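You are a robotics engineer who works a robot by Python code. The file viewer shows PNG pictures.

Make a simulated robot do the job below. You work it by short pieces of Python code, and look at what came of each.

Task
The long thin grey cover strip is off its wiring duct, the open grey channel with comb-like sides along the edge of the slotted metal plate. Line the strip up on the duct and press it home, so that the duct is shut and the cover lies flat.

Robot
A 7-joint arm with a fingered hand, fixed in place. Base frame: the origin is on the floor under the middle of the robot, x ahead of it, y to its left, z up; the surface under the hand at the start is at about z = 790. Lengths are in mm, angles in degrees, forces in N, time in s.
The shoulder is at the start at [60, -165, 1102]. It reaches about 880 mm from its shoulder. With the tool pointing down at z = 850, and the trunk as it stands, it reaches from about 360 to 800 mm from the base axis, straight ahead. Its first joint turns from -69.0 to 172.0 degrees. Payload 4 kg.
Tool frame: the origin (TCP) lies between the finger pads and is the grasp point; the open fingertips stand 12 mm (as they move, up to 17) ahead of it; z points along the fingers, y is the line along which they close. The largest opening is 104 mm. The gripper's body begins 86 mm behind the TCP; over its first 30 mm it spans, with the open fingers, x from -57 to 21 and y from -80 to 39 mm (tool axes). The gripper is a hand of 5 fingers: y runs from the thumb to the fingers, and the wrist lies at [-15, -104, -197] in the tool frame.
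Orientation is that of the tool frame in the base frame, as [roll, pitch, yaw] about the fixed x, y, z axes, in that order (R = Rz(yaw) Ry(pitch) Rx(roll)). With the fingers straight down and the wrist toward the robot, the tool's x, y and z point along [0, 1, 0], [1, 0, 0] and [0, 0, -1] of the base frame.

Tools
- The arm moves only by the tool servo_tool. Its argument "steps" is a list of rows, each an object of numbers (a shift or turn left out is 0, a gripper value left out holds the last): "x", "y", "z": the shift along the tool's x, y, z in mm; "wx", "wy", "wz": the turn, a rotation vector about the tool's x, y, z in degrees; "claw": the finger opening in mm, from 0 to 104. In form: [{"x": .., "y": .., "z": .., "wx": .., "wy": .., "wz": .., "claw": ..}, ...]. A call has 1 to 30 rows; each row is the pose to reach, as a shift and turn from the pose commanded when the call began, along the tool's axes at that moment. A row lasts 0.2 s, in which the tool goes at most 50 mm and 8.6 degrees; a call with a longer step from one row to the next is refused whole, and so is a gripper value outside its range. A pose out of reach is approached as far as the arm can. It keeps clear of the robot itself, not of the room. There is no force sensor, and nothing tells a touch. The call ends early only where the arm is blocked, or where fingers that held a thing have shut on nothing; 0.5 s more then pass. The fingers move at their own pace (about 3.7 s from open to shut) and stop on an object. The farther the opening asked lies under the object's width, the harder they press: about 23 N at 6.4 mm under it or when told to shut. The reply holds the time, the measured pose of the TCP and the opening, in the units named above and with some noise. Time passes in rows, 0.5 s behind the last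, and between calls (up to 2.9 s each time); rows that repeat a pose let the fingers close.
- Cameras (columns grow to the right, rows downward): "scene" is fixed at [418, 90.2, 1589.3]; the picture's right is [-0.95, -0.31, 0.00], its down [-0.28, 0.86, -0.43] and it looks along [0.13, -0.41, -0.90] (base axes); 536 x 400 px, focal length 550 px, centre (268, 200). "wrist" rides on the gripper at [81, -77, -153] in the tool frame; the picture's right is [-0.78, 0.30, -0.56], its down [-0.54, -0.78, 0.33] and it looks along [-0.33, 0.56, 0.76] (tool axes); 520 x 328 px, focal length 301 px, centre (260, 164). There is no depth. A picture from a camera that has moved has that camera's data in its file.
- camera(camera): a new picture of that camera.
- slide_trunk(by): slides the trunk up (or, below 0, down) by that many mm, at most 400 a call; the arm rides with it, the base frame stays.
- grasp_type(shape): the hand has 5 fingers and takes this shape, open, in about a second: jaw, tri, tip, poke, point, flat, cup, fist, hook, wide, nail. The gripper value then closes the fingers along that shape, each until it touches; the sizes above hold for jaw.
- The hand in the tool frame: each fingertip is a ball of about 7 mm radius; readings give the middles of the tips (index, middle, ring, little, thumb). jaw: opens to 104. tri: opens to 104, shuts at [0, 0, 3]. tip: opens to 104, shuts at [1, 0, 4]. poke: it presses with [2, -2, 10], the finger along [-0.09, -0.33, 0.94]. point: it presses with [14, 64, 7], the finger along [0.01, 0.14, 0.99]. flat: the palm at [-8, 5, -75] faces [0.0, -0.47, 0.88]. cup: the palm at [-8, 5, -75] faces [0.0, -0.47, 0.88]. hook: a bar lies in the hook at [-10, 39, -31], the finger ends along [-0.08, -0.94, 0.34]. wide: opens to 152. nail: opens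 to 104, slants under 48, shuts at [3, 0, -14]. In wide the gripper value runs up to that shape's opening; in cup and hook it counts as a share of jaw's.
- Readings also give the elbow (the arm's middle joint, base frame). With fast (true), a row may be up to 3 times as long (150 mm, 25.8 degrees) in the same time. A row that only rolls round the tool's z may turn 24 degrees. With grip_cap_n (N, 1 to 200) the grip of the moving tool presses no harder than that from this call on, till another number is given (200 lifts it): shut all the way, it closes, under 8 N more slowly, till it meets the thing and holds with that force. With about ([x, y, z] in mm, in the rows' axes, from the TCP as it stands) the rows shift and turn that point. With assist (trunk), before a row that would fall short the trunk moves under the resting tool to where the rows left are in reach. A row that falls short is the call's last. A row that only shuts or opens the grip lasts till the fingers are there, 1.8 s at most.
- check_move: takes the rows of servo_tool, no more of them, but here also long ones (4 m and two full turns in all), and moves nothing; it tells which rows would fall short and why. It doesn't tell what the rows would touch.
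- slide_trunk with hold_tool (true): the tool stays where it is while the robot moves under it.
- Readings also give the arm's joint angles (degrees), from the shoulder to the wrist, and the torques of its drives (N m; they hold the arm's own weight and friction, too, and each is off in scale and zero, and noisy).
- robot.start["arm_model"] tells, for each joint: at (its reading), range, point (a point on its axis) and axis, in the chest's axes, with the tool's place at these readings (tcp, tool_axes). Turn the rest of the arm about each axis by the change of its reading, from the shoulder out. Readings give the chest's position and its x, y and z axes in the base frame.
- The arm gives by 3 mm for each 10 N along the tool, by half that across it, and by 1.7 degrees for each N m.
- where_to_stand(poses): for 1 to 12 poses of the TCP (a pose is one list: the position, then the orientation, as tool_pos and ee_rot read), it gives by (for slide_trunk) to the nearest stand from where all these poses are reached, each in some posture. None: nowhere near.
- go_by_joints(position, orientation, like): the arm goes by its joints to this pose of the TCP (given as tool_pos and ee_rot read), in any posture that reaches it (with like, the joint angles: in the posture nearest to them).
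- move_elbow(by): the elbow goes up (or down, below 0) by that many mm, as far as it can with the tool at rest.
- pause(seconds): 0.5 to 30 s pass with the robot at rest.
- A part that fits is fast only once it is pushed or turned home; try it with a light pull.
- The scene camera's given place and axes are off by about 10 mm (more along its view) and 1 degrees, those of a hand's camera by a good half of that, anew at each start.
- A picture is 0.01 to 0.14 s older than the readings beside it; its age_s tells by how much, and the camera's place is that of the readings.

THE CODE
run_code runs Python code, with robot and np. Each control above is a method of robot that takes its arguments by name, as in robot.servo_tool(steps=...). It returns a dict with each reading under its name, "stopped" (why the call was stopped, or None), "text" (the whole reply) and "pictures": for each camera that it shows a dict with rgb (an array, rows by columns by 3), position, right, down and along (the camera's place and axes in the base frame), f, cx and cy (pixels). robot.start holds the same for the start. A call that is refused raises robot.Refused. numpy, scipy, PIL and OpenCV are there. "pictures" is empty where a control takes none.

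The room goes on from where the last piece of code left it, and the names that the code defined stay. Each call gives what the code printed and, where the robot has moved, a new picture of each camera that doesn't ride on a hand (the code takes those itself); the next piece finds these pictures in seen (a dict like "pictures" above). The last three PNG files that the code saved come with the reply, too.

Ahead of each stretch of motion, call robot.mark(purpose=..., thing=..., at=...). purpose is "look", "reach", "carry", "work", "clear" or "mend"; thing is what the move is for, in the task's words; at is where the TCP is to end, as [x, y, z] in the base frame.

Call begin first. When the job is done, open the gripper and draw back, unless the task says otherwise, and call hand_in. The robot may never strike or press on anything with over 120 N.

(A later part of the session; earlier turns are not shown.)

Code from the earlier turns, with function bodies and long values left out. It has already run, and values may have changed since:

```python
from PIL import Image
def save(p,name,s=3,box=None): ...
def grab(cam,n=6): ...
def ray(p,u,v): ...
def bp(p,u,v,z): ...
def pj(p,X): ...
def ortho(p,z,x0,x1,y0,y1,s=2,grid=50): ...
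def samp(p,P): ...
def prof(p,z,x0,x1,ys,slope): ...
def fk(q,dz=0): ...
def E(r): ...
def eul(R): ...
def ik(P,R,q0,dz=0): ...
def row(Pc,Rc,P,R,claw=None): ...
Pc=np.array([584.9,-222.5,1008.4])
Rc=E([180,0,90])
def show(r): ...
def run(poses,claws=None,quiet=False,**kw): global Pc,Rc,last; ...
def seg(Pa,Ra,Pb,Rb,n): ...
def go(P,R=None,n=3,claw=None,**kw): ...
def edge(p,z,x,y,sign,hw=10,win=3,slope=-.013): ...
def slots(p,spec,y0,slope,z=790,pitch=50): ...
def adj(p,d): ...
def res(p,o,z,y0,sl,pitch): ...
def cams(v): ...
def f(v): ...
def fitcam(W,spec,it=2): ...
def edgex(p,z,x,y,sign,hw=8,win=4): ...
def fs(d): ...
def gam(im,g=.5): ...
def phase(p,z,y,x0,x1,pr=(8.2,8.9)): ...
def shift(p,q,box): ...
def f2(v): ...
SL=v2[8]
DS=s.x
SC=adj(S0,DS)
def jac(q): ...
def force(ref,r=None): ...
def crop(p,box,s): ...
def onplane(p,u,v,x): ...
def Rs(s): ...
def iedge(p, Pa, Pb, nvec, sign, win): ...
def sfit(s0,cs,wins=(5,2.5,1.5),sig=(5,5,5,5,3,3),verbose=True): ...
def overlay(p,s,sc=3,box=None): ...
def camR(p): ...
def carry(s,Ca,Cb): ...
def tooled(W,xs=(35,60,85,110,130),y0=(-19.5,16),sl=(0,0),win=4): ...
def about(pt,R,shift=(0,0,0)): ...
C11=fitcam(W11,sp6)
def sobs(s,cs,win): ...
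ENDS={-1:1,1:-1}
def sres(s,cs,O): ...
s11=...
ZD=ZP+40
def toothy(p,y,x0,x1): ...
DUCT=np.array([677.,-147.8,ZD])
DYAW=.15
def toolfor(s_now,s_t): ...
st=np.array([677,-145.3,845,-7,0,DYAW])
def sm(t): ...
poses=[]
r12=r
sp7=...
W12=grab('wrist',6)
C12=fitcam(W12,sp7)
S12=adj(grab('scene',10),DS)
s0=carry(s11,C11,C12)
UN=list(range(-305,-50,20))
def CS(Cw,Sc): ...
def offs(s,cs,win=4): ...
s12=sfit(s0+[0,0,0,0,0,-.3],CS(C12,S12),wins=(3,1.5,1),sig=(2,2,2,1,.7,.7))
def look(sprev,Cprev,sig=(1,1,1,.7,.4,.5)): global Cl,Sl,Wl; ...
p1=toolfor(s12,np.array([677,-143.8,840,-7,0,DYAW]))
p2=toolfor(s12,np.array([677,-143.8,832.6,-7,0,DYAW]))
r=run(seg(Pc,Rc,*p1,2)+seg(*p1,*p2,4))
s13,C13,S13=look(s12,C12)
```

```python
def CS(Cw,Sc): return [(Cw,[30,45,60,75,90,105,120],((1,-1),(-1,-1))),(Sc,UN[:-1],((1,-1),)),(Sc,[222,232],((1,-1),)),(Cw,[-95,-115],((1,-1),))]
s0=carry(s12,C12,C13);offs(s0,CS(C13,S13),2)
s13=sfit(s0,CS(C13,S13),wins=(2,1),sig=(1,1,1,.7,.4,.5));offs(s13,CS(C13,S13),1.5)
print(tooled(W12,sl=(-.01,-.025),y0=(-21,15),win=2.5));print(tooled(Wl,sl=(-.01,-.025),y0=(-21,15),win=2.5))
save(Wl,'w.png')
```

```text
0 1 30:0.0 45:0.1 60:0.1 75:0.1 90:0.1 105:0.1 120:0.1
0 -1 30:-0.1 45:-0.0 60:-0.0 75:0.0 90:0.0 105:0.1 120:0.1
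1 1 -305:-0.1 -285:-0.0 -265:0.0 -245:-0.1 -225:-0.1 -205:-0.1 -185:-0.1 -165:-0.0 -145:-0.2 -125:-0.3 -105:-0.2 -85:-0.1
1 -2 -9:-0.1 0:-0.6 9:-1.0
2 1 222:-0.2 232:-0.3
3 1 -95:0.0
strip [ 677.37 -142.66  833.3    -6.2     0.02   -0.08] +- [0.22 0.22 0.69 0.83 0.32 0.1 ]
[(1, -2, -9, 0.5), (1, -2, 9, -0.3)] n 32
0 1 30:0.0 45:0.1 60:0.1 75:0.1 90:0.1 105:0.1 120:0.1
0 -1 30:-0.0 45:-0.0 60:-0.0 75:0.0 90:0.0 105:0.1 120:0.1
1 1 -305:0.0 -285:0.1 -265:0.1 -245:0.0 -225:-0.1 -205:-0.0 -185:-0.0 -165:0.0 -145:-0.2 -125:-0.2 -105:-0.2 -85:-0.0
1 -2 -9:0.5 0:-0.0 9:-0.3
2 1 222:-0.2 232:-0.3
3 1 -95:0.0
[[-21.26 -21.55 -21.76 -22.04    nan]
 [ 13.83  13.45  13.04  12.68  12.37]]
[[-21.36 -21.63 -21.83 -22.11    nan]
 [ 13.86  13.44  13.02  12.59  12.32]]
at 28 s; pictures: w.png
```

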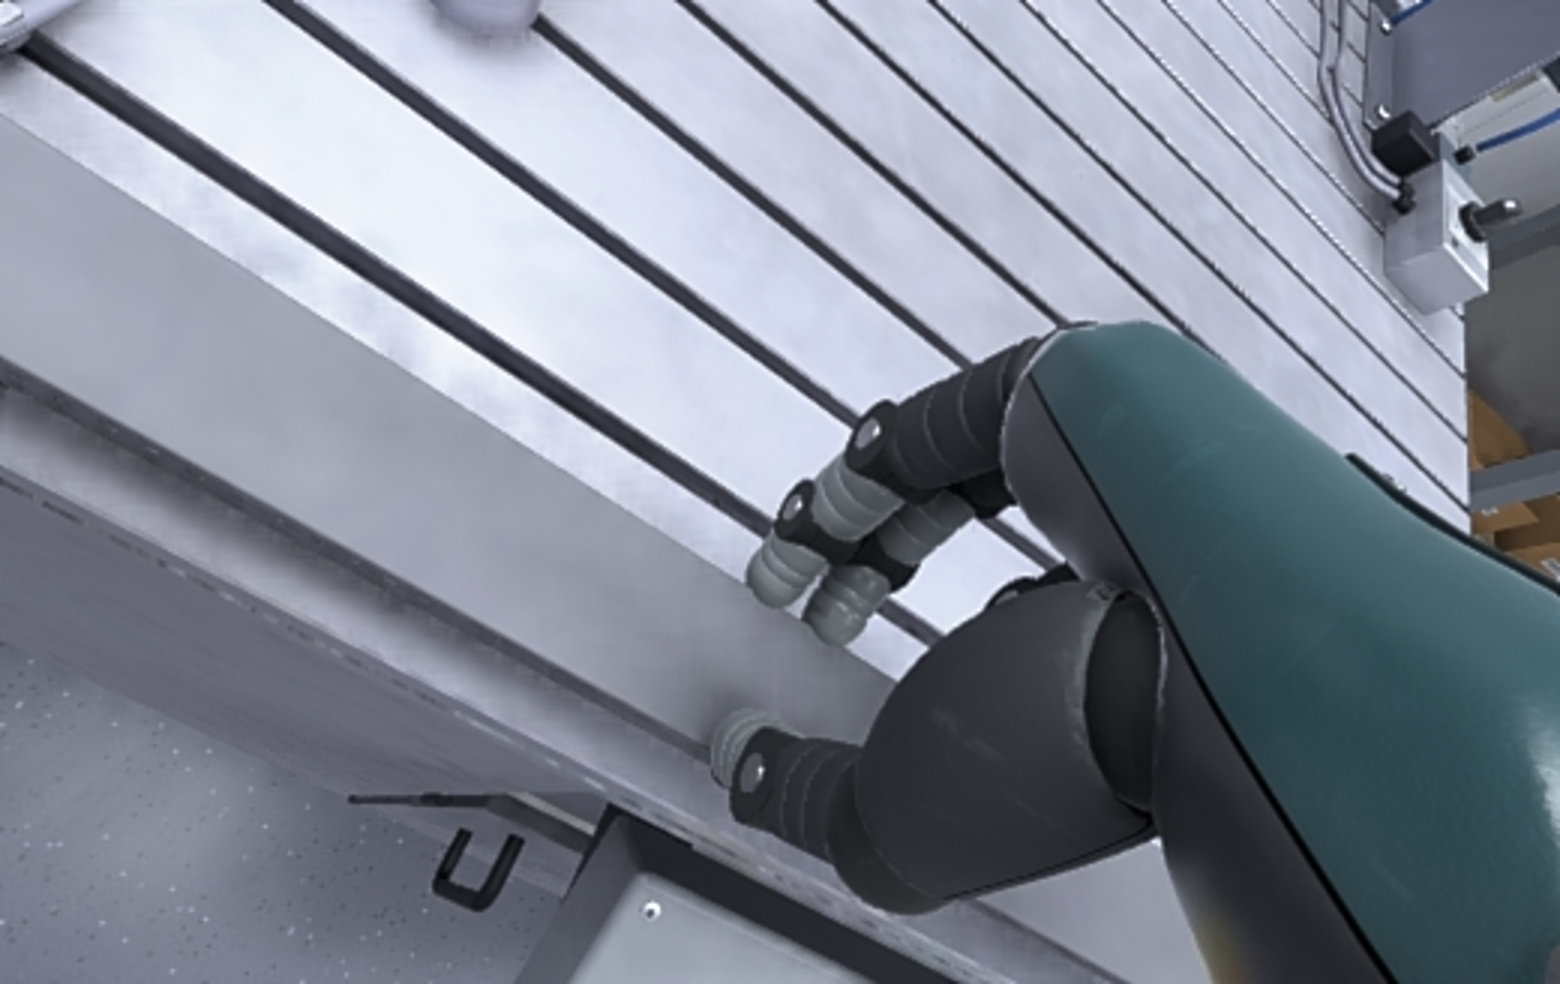

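```python
s13=(s13+s0)/2
p1=toolfor(s13,np.array([677.2,-144,833.6,-8.5,0,DYAW]));p2=toolfor(s13,np.array([677,-148.3,833.3,-8.5,0,DYAW]))
robot.mark(purpose='carry',thing='cover strip',at=[float(x) for x in p2[0]])
r=run(seg(Pc,Rc,*p1,2)+seg(*p1,*p2,4))
s14,C14,S14=look(s13,C13);offs(carry(s13,C13,C14),CS(C14,S14),3)
print(tooled(Wl,sl=(-.01,-.025),y0=(-21,15),win=2.5))
```

```text
t 29.5 stop None pos [676.8, -151.8, 845.3] rot [-177.5, -1.5, 0.0] open 22.5 
 cmd [ 678.24 -153.24  844.47] [-177.57   -1.38    0.08] 
 q [94.2, 13.9, -111.3, 54.0, -102.6, 97.0, -50.3] 
 tq [17.83, -0.02, 6.97, -1.47, -0.65, 0.76, 0.0] 
 tips [[7.9, 19.5, 3.9], [-9.2, 19.2, 3.8], [-24.8, -4.8, -64.8], [-36.4, -6.2, -69.8], [0.0, -18.2, 3.2]] chest [3.9, -2.6, 1102.1]
fit n 29 rms 0.09833038347151798 d [ 0.27 -0.16 -0.43  0.02 -0.08 -0.09] pos [ 755.85  -81.95 1001.74]
pred  [ 676.02 -149.23  833.1    -8.79   -0.01    0.15]
strip [ 676.44 -149.27  833.02   -8.65    0.01    0.12] +- [0.2  0.21 0.59 0.65 0.3  0.09]
[] n 32
force (array([-0.89, -0.06,  0.64]), array([-4.99, -1.36,  0.78,  0.5 , -1.  ,  0.43]))
0 1 30:-0.1 45:-0.0 60:0.0 75:-0.0 90:-0.0 105:-0.0 120:0.0
0 -1 30:-0.0 45:-0.0 60:-0.0 75:-0.0 90:-0.0 105:-0.0 120:-0.0
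1 1 -305:0.1 -285:0.1 -265:0.2 -245:0.2 -225:-0.0 -205:0.0 -185:0.0 -165:0.0 -145:0.0 -125:-0.0 -105:0.1 -85:-0.0
1 -2 -9:0.5 0:0.4 9:0.3
2 1 222:-0.3 232:-0.3
3 1 -95:0.0
[[-21.23 -21.54 -21.74 -22.02    nan]
 [ 13.83  13.45  13.06  12.7   12.4 ]]
at 29 s; pictures: scene, c.png
```

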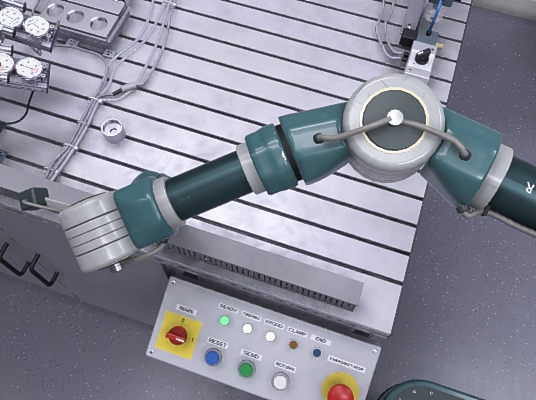

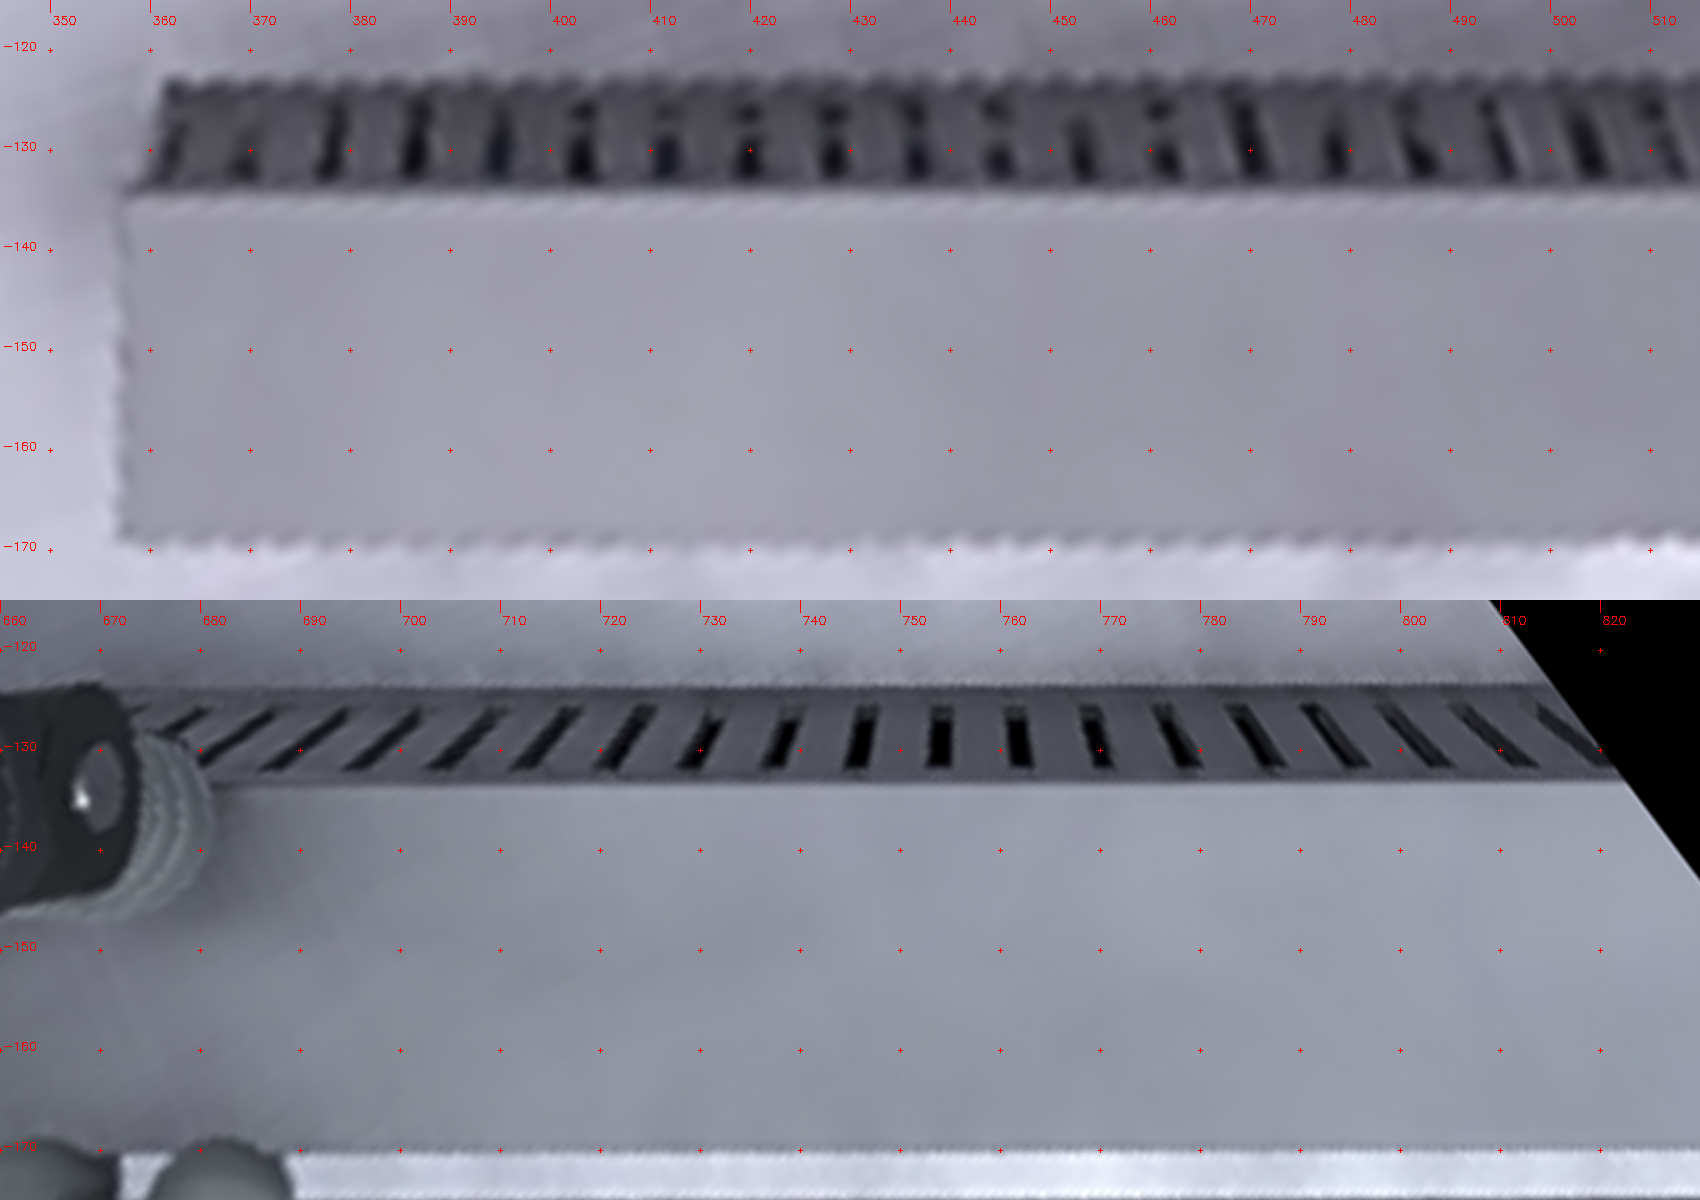

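```python
Image.fromarray(gam(crop(Wl,(20,140,170,240),10),.6)).save('a.png')
p1=toolfor(s14,np.array([677,-147.8,833.5,-4,0,DYAW]));p2=toolfor(s14,np.array([677,-147.8,831,0,0,DYAW]))
robot.mark(purpose='carry',thing='cover strip',at=[float(x) for x in p2[0]])
r=run(seg(Pc,Rc,*p1,3)+seg(*p1,*p2,4))
s15,C15,S15=look(s14,C14);offs(carry(s14,C14,C15),CS(C15,S15),3)
print(tooled(Wl,sl=(-.01,-.025),y0=(-21,15),win=2.5))
```

```text
t 31.2 stop None pos [678.6, -151.9, 842.0] rot [-169.1, -1.5, -0.1] open 22.5 
 cmd [ 678.81 -153.44  841.72] [-168.92   -1.37   -0.1 ] 
 q [93.8, 18.4, -107.7, 56.3, -99.4, 93.1, -51.7] 
 tq [17.71, 0.29, 7.92, -0.18, -0.42, 0.52, -0.04] 
 tips [[7.9, 19.5, 3.9], [-9.2, 19.2, 3.8], [-24.8, -4.8, -64.8], [-36.4, -6.2, -69.8], [0.0, -18.2, 3.2]] chest [3.8, -2.9, 1102.1]
fit n 31 rms 0.07435499325036346 d [ 0.66 -0.76 -0.39  0.03  0.   -0.13] pos [ 755.76 -106.71 1007.47]
pred  [ 675.92 -148.1   830.78   -0.08    0.11    0.07]
strip [ 677.12 -147.71  832.71    1.47    0.08    0.08] +- [0.19 0.15 0.52 0.51 0.27 0.08]
[] n 32
force (array([ 1.01, -0.85, -0.12]), array([ 4.89,  0.62, -0.1 , -0.66,  1.01, -0.43]))
0 1 30:0.0 45:0.1 60:0.1 75:0.1 90:0.1 105:0.1 120:0.1
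0 -1 30:-0.1 45:-0.1 60:-0.1 75:-0.1 90:-0.1 105:-0.0 120:-0.0
1 1 -305:-0.4 -285:-0.4 -265:-0.4 -245:-0.4 -225:-0.4 -205:-0.4 -185:-0.4 -165:-0.4 -145:-0.4 -125:-0.4 -105:-0.4 -85:-0.1
1 -2 -9:1.2 0:1.0 9:0.8
2 1 222:-0.4 232:-0.4
3 1 -95:0.2
[[-21.31 -21.59 -21.76 -22.03    nan]
 [ 13.95  13.54  13.14  12.72  12.46]]
at 31 s; pictures: scene, a.png, c.png
```

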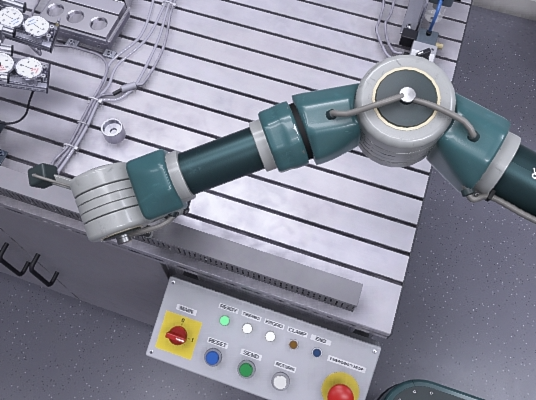

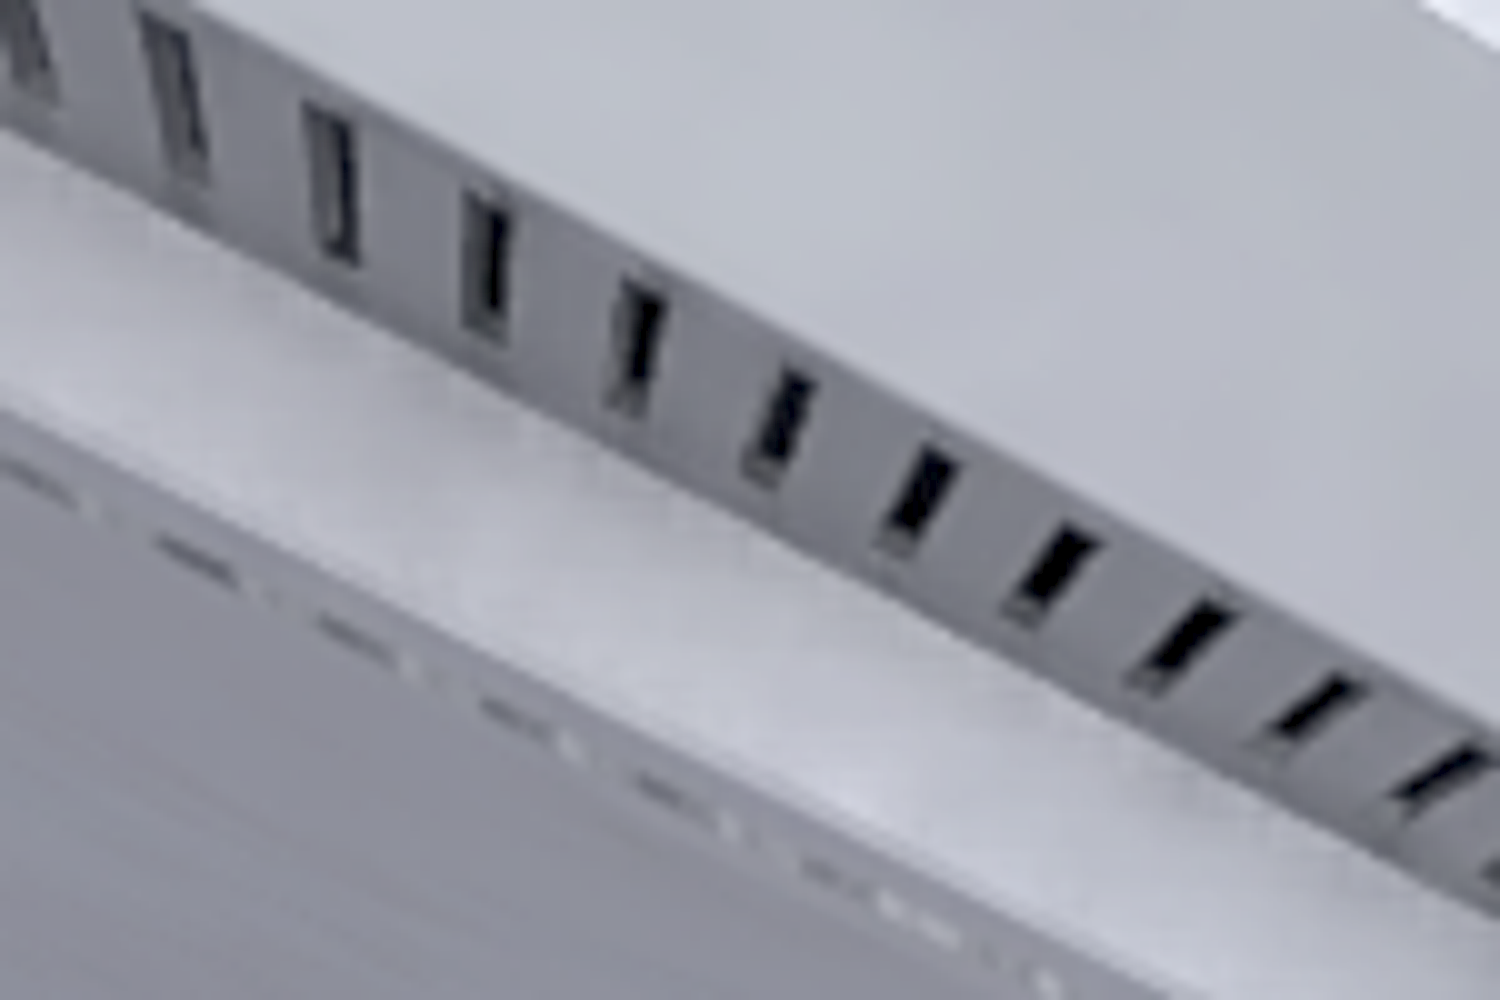

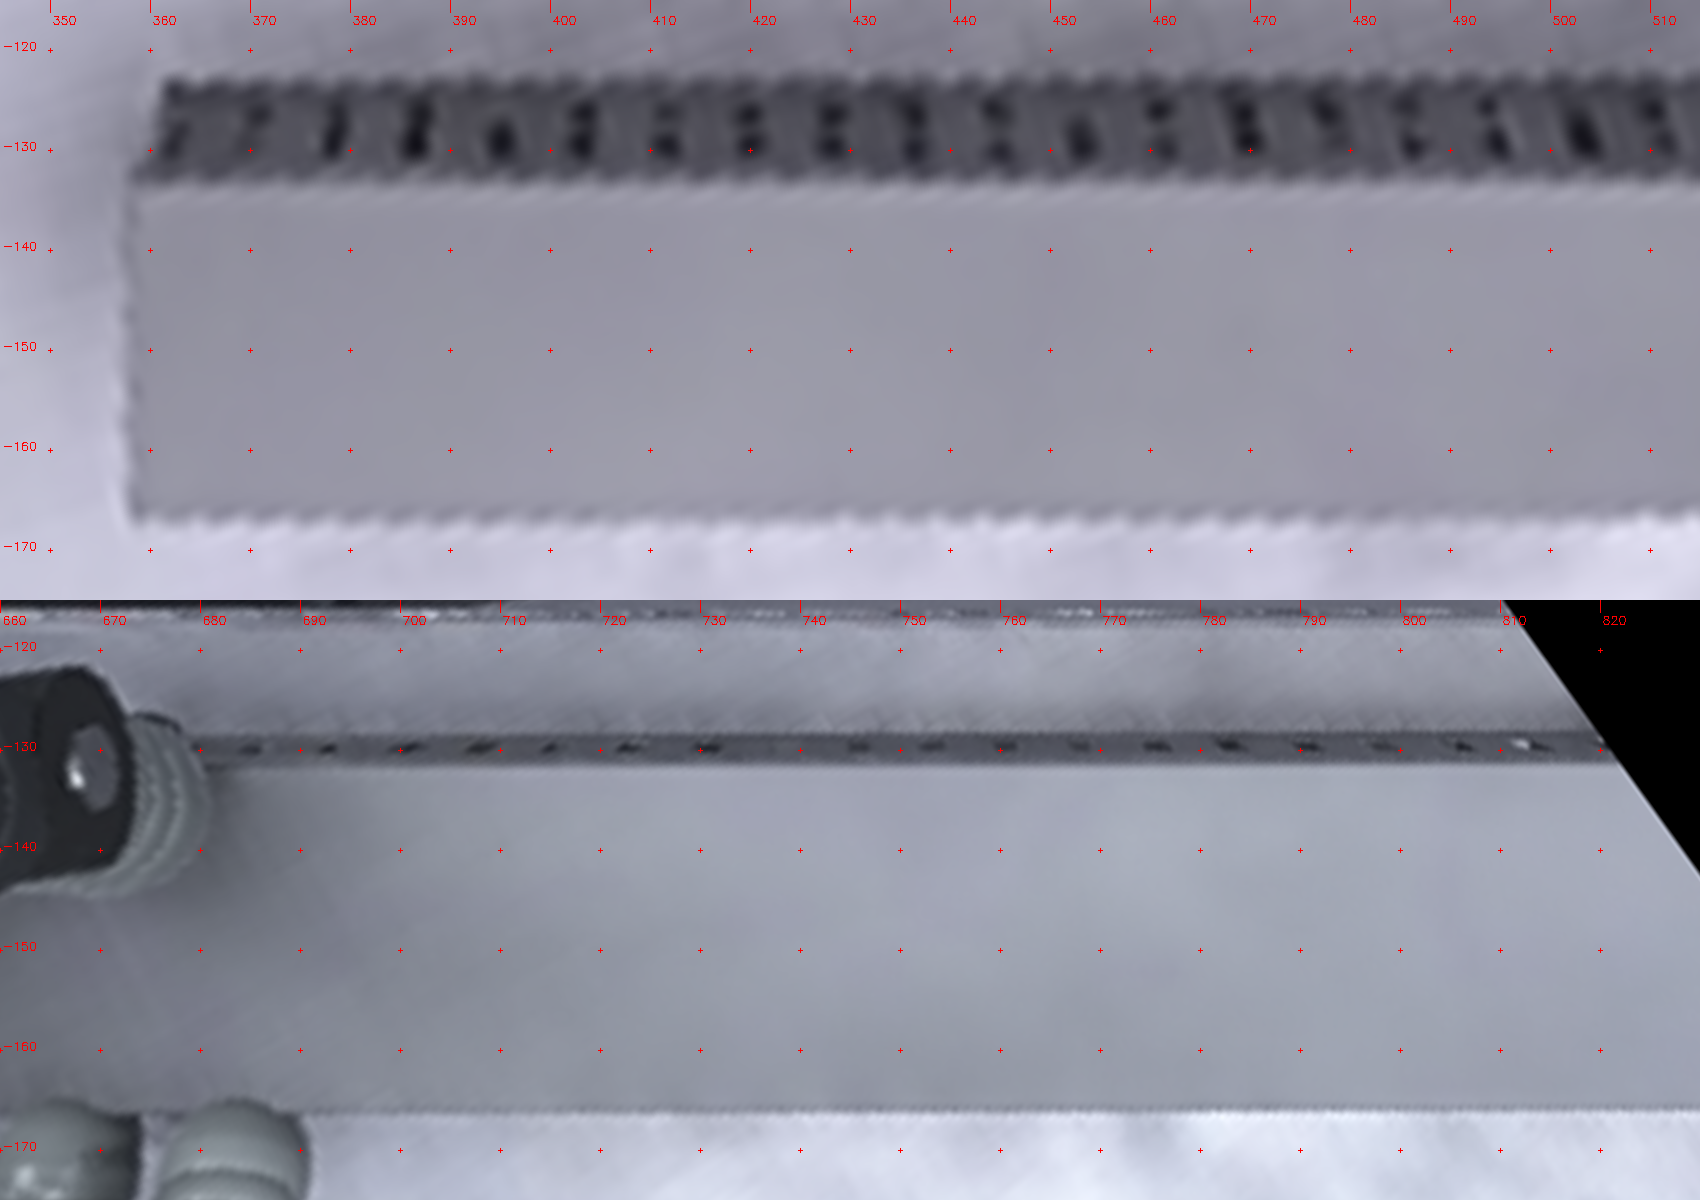

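```python
r15=r
p2=toolfor(s15,np.array([677,-147.8,827.7,.5,0.05,DYAW]))
robot.mark(purpose='work',thing='cover strip',at=[float(x) for x in p2[0]])
r=run(seg(Pc,Rc,*p2,5))
s16,C16,S16=look(s15,C15);offs(carry(s15,C15,C16),CS(C16,S16),3);print(force(r15))
print(tooled(Wl,sl=(-.01,-.025),y0=(-21,15),win=2.5))
```

```text
t 32.6 stop None pos [677.5, -152.4, 840.9] rot [-169.7, -1.4, -0.2] open 22.3 
 cmd [ 678.69 -153.37  836.8 ] [-169.89   -1.4    -0.01] 
 q [93.5, 17.8, -107.9, 55.4, -99.8, 93.2, -52.0] 
 tq [14.57, 0.26, 5.03, 0.17, -0.24, 0.5, -0.03] 
 tips [[7.9, 19.5, 3.9], [-9.2, 19.2, 3.8], [-24.8, -4.8, -64.8], [-36.4, -6.2, -69.8], [0.0, -18.2, 3.2]] chest [3.0, -1.7, 1101.7]
fit n 31 rms 0.07644583567291004 d [-0.26  0.45 -0.08 -0.03 -0.16 -0.22] pos [ 756.33 -105.07 1005.85]
pred  [ 677.71 -147.89  831.52    0.92    0.1     0.2 ]
strip [ 676.86 -147.51  832.09    0.14   -0.32    0.15] +- [0.21 0.13 0.46 0.51 0.29 0.09]
[] n 32
force (array([1.23, 0.14, 5.67]), array([ 4.89,  0.96,  5.73,  0.26,  1.13, -0.5 ]))
0 1 30:0.2 45:0.3 60:0.2 75:0.2 90:0.1 105:0.2 120:0.2
0 -1 30:-0.2 45:-0.2 60:-0.2 75:-0.2 90:-0.2 105:-0.2 120:-0.2
1 1 -305:1.3 -285:1.2 -265:1.4 -245:1.1 -225:0.9 -205:0.9 -185:0.8 -165:0.8 -145:0.7 -125:0.6 -105:0.5 -85:0.9
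1 -2 -9:-0.6 0:-0.6 9:-0.9
2 1 222:-0.4 232:-0.4
3 1 -95:0.5
(array([0.24, 1.  , 5.77]), array([-0.08,  0.31,  5.87,  0.93,  0.11, -0.05]))
[[-21.57 -21.79 -21.91 -22.19    nan]
 [ 14.09  13.73  13.39  12.99  12.77]]
at 33 s; pictures: scene, c.png
```

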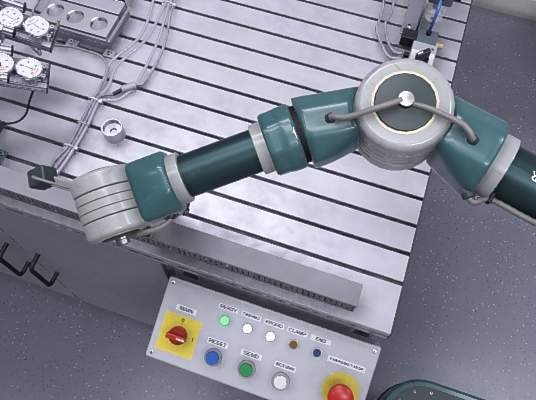

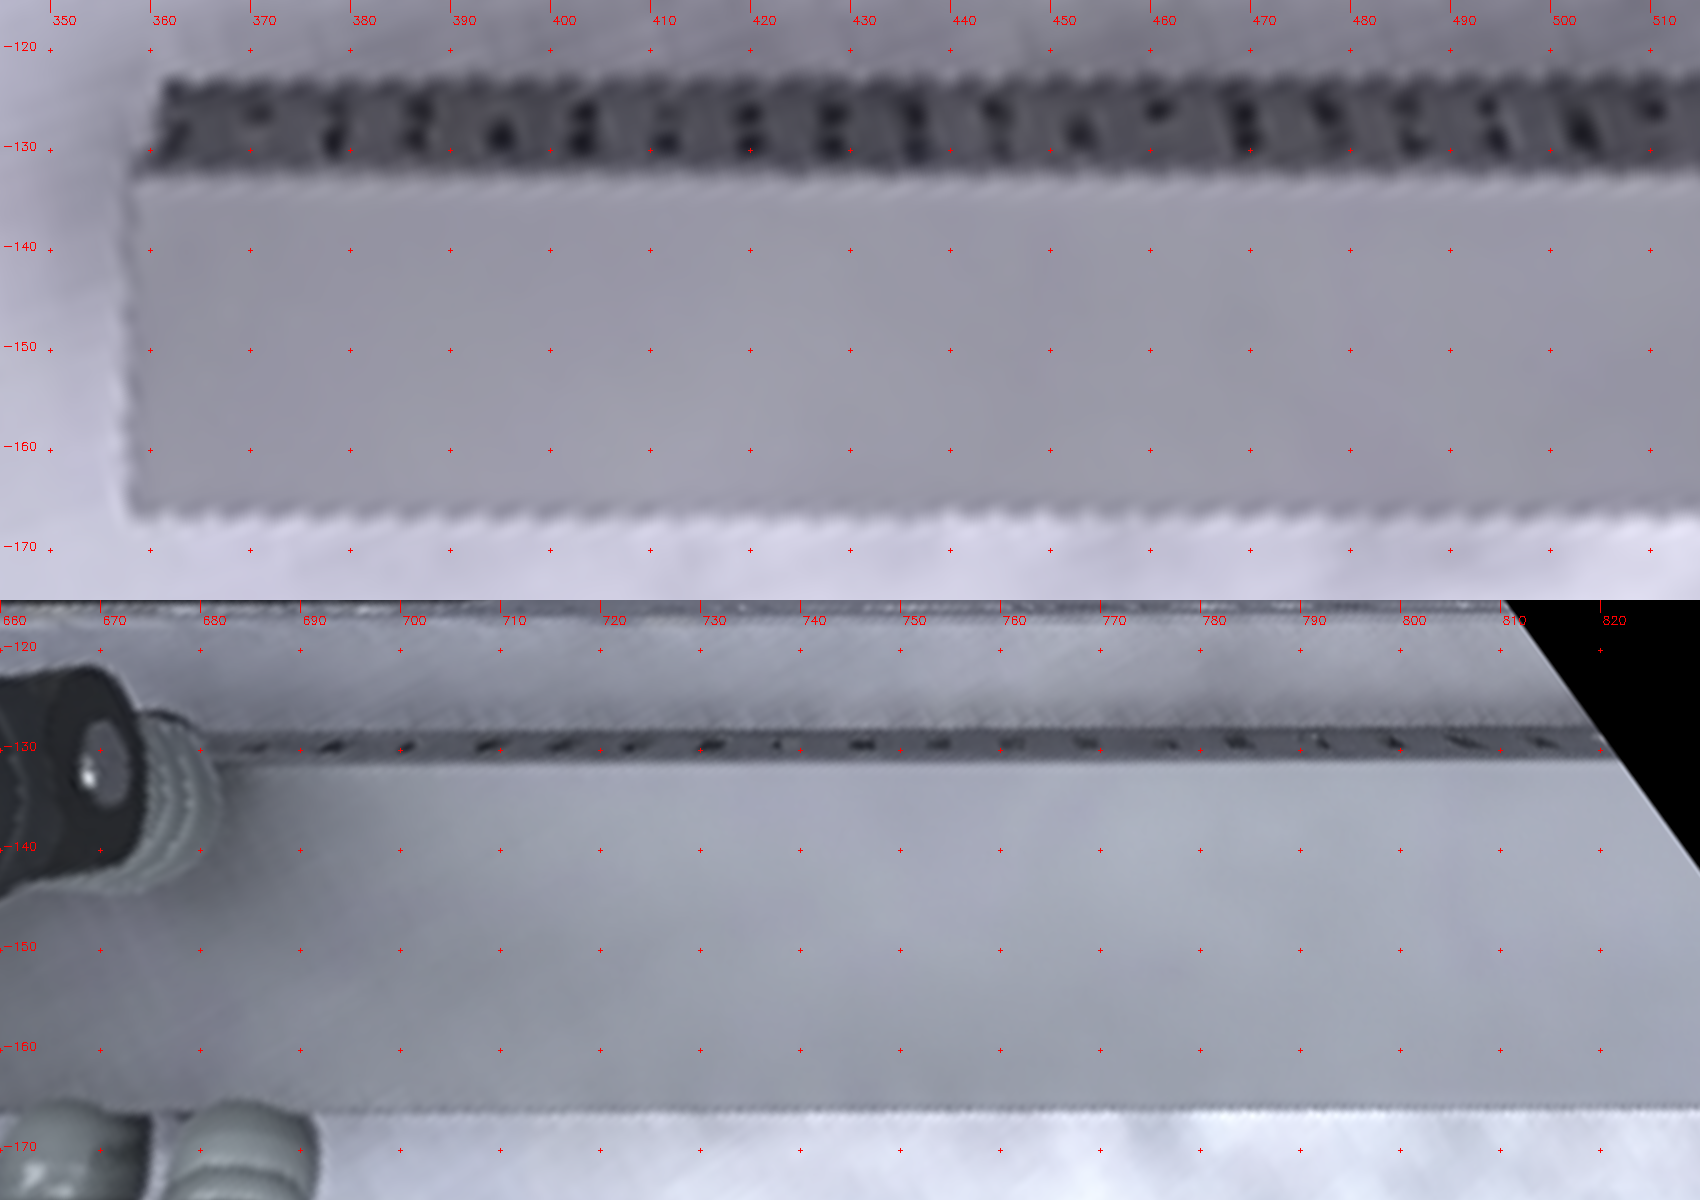

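```python
robot.mark(purpose='work',thing='cover strip',at=[678.7,-153.4,829.])
r=go(Pc+[0,0,-8],n=5)
s17,C17,S17=look(s16,C16,sig=(1,1,2,2,.4,.5));offs(s16,CS(C17,S17),3);print(force(r15))
print(tooled(Wl,sl=(-.01,-.025),y0=(-21,15),win=2.5))
```

```text
t 33.7 stop None pos [678.9, -152.2, 840.9] rot [-169.7, -1.7, -0.3] open 22.7 
 cmd [ 678.69 -153.37  828.8 ] [-169.89   -1.4    -0.01] 
 q [93.2, 17.5, -107.9, 54.7, -99.9, 92.9, -52.2] 
 tq [8.65, -0.26, 3.12, 0.99, 0.47, -0.5, -0.19] 
 tips [[8.0, 18.5, 4.1], [-9.0, 18.5, 3.0], [-24.8, -4.8, -64.8], [-36.4, -6.2, -69.8], [0.0, -18.2, 3.2]] chest [0.5, -0.8, 1101.8]
fit n 30 rms 0.07840805679411388 d [ 0.14 -0.02 -0.34  0.03  0.05 -0.15] pos [ 755.65 -105.31 1004.66]
pred  [ 676.61 -147.5   830.64    0.14   -0.51   -0.04]
strip [ 676.96 -147.39  831.96   -0.23   -0.27    0.14] +- [0.21 0.15 0.51 0.53 0.29 0.08]
[(1, -2, 9, -0.5)] n 32
force (array([-1.16, -0.81, 16.42]), array([ 2.77,  0.44, 16.42,  0.15,  1.19, -0.71]))
0 1 30:0.2 45:0.2 60:0.2 75:0.1 90:0.1 105:0.2 120:0.2
0 -1 30:0.0 45:0.1 60:0.1 75:0.2 90:0.2 105:0.2 120:0.2
1 1 -305:0.0 -285:0.0 -265:0.1 -245:0.1 -225:0.1 -205:0.4 -185:0.3 -165:0.2 -145:0.2 -125:0.1 -105:0.3 -85:0.5
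1 -2 -9:0.3 0:0.1 9:-0.4
2 1 222:0.2 232:0.2
3 1 -95:0.2
(array([-2.13,  0.04, 16.51]), array([-2.26, -0.22, 16.58,  0.83,  0.16, -0.25]))
[[-21.7  -21.96 -22.16 -22.49    nan]
 [ 14.23  13.78  13.34  12.87  12.57]]
at 34 s; pictures: scene, c.png
```

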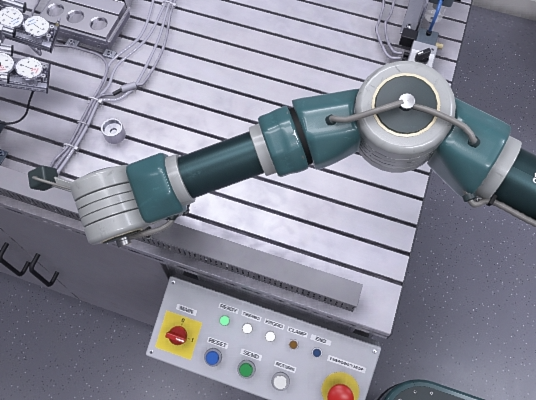

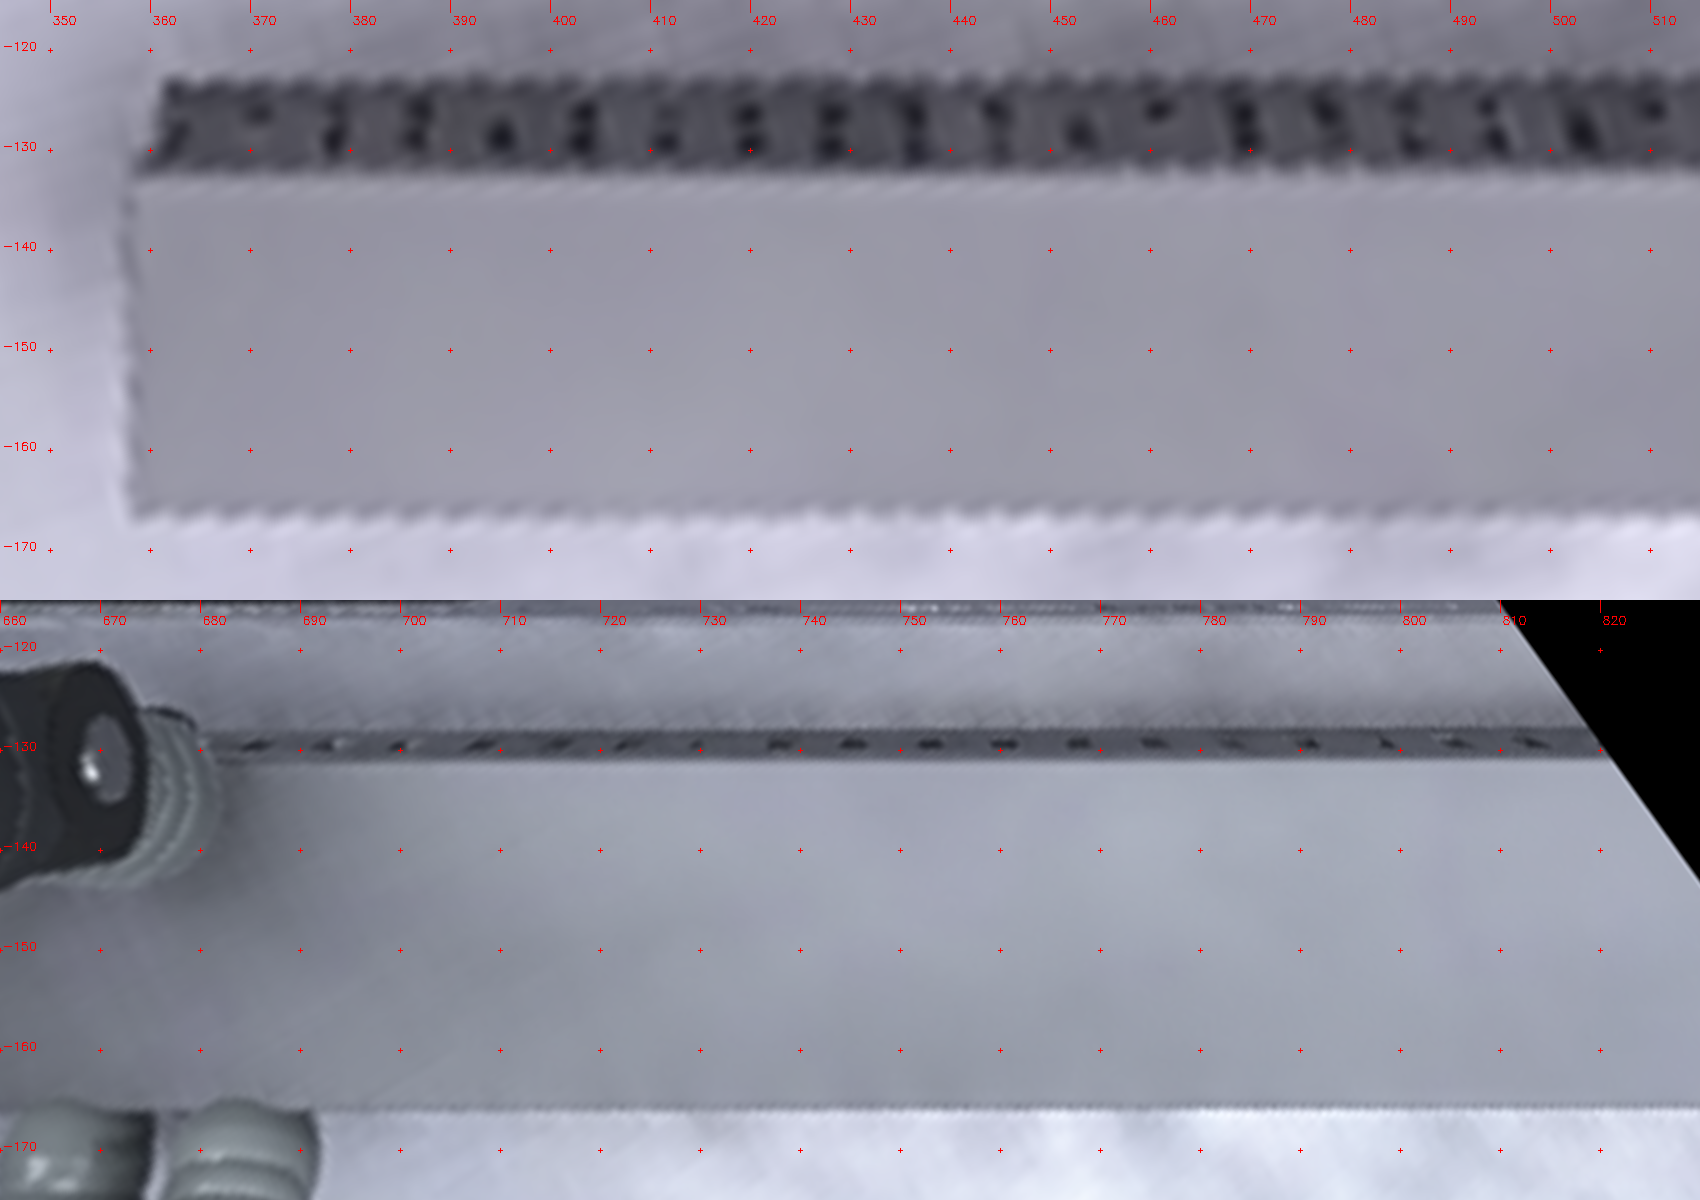

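```python
robot.mark(purpose='work',thing='cover strip',at=[678.,-153.4,819.])
r=go(Pc+[-.7,0,-10],n=5)
s18,C18,S18=look(s17,C17,sig=(1,1,2,2,.4,.5));offs(s17,CS(C18,S18),3);print(force(r15))
print(tooled(Wl,sl=(-.01,-.025),y0=(-21,15),win=2.5))
```

```text
t 34.9 stop None pos [678.1, -153.6, 833.1] rot [-169.4, -1.9, -0.5] open 25.8 
 cmd [ 677.99 -153.37  818.8 ] [-169.89   -1.4    -0.01] 
 q [92.5, 17.4, -108.0, 54.1, -100.2, 92.2, -52.1] 
 tq [5.08, -0.57, 2.12, 2.92, 1.06, -1.17, -0.22] 
 tips [[8.0, 18.5, 4.1], [-9.0, 18.5, 3.0], [-24.8, -4.8, -64.8], [-36.4, -6.2, -69.8], [0.4, -18.6, 1.9]] chest [-0.9, -2.4, 1102.1]
fit n 31 rms 0.0894547444902697 d [ 0.01  0.14 -0.29 -0.02 -0.07 -0.06] pos [ 755.75 -106.65  999.12]
pred  [ 677.75 -148.37  826.01   -0.15   -0.52    0.07]
strip [ 676.95 -147.82  827.59   -1.28   -0.37    0.25] +- [0.2  0.13 0.46 0.55 0.26 0.08]
[(1, -2, 9, -0.4)] n 32
force (array([-0.04, -2.03, 21.98]), array([12.45,  1.47, 21.81, -0.41,  3.53, -1.53]))
0 1 30:0.3 45:0.3 60:0.3 75:0.3 90:0.3 105:0.4 120:0.4
0 -1 30:0.8 45:0.9 60:1.0 75:1.0 90:1.1 105:1.1 120:1.2
1 1 -305:0.6 -285:0.6 -265:0.7 -245:0.6 -225:0.6 -205:0.7 -185:0.8 -165:0.7 -145:0.7 -125:0.6 -105:0.9 -85:0.9
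1 -2 -9:0.5 0:0.4 9:-0.0
2 1 222:1.3 232:1.3
(array([-1.01, -1.18, 22.08]), array([ 7.39,  0.81, 22.02,  0.26,  2.49, -1.08]))
[[-22.2  -22.54 -22.87 -23.3     nan]
 [ 14.21  13.59  13.05  12.45  12.08]]
at 35 s; pictures: scene, c.png
```

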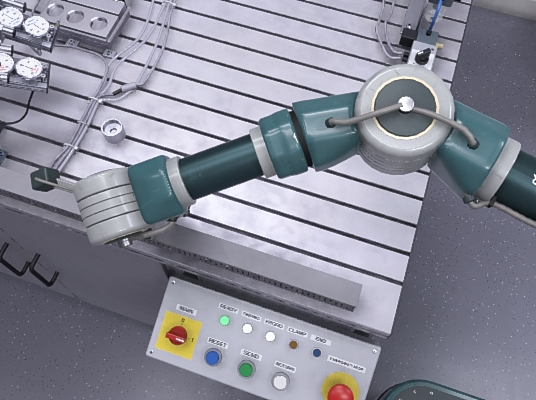

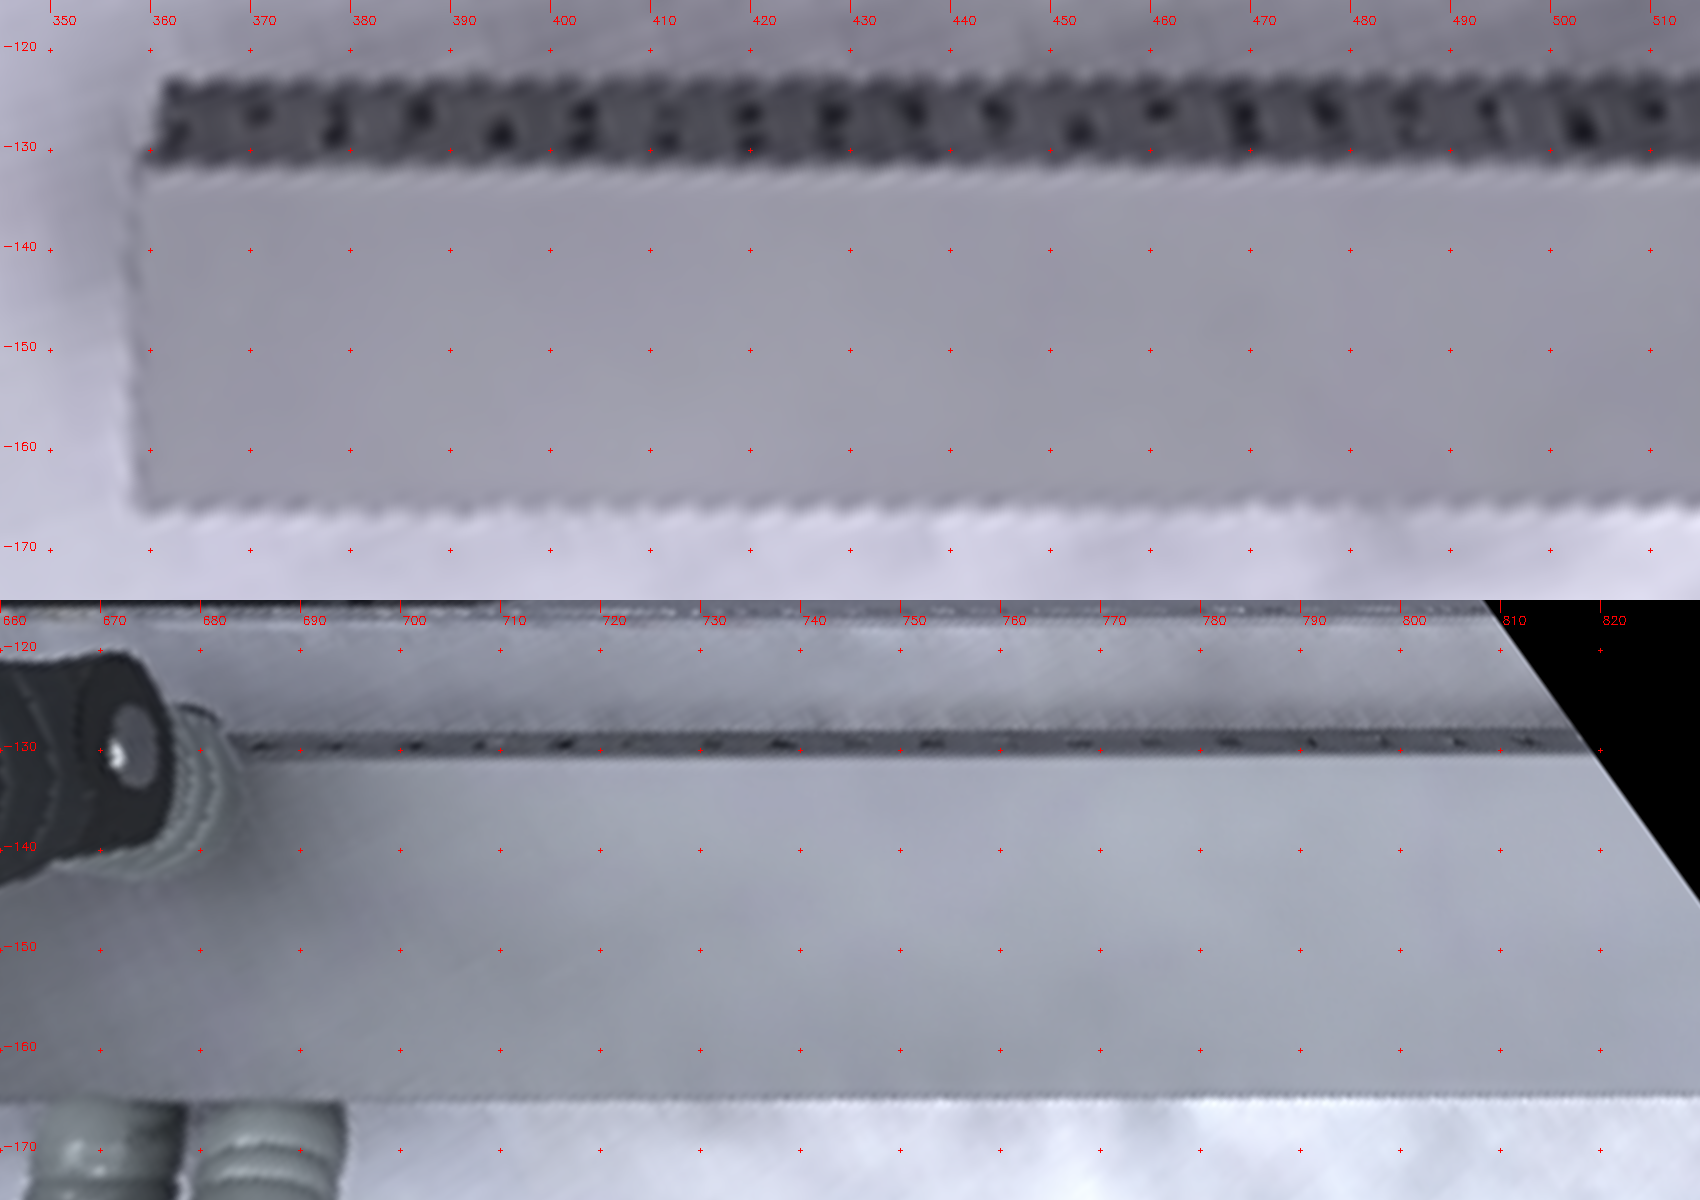

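```python
def yd(x): return DUCT[1]+np.radians(DYAW)*(x-677)
def along(p,xs):
    print('  x    ',' '.join(f'{x:6d}' for x in xs))
    for nm,off,sg in (('left ',16.2,-1),('right',-17.8,-1),('foot ',25.3 if p['f']>500 else 19.5,1)):
        print('  '+nm,' '.join(f'{edge(p,ZD,x,yd(x)+off,sg,hw=12,win=2,slope=SL)[0]-yd(x):6.2f}' for x in xs))
xs=[375,400,425,450,475,500,525,550,575,905]
for p in (S15,S16,S17,S18): along(p,xs)
print(' foot0',' '.join(f'{edge(SC,ZD,x,yd(x)+25.3,1,hw=12,win=2,slope=SL)[0]-yd(x):6.2f}' for x in xs))
for p in (C16,C17,C18): along(p,[705,730,755,780,800])
```

```text
x        375    400    425    450    475    500    525    550    575    905
  left   15.38  15.35  15.37  15.27  15.24  15.24  15.16  15.18  15.20  14.90
  right -18.65 -18.79 -18.67 -18.62 -18.85 -18.71 -18.63 -18.81 -18.87 -19.76
  foot   25.52  25.74  25.65  25.53  25.57  25.60  25.63  25.55  25.68  25.80
  x        375    400    425    450    475    500    525    550    575    905
  left   16.29  16.23  16.21  16.02  15.98  15.92  15.84  15.80  15.71  15.30
  right -18.18 -18.35 -18.32 -18.18 -18.37 -18.51 -18.42 -18.33 -18.43 -19.70
  foot   25.53  25.78  25.65  25.57  25.59  25.63  25.63  25.59  25.69  25.80
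  x        375    400    425    450    475    500    525    550    575    905
  left   16.21  16.20  16.17  16.16  16.41  16.22  16.07  15.98  16.09  15.48
  right -18.19 -18.32 -18.17 -18.18 -18.39 -18.40 -18.23 -18.31 -18.45 -20.03
  foot   25.53  25.78  25.66  25.56  25.59  25.62  25.63  25.58  25.70  25.81
  x        375    400    425    450    475    500    525    550    575    905
  left   16.92  16.93  16.87  16.82  16.90  16.85  16.79  16.68  16.84  16.82
  right -17.69 -17.61 -17.54 -17.57 -17.48 -17.55 -17.62 -17.47 -17.43 -18.00
  foot   25.54  25.76  25.65  25.57  25.59  25.65  25.64  25.58  25.72  25.82
 foot0  25.52  25.62  25.62  25.51  25.56  25.56  25.58  25.56  25.63  25.78
  x        705    730    755    780    800
  left   16.39  16.46  16.38  16.41  16.46
  right -18.66 -18.60 -18.58 -18.55 -18.56
  foot   19.72  19.74  19.80  19.86  19.88
  x        705    730    755    780    800
  left   16.61  16.63  16.54  16.53  16.56
  right -18.43 -18.41 -18.39 -18.41 -18.43
  foot   19.72  19.71  19.77  19.78  19.79
  x        705    730    755    780    800
  left   16.93  16.93  16.92  16.96  17.03
  right -17.49 -17.40 -17.34 -17.30 -17.30
  foot   19.57  19.57  19.62  19.65  19.67
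at 35 s; pictures: none, as the robot has not moved
```

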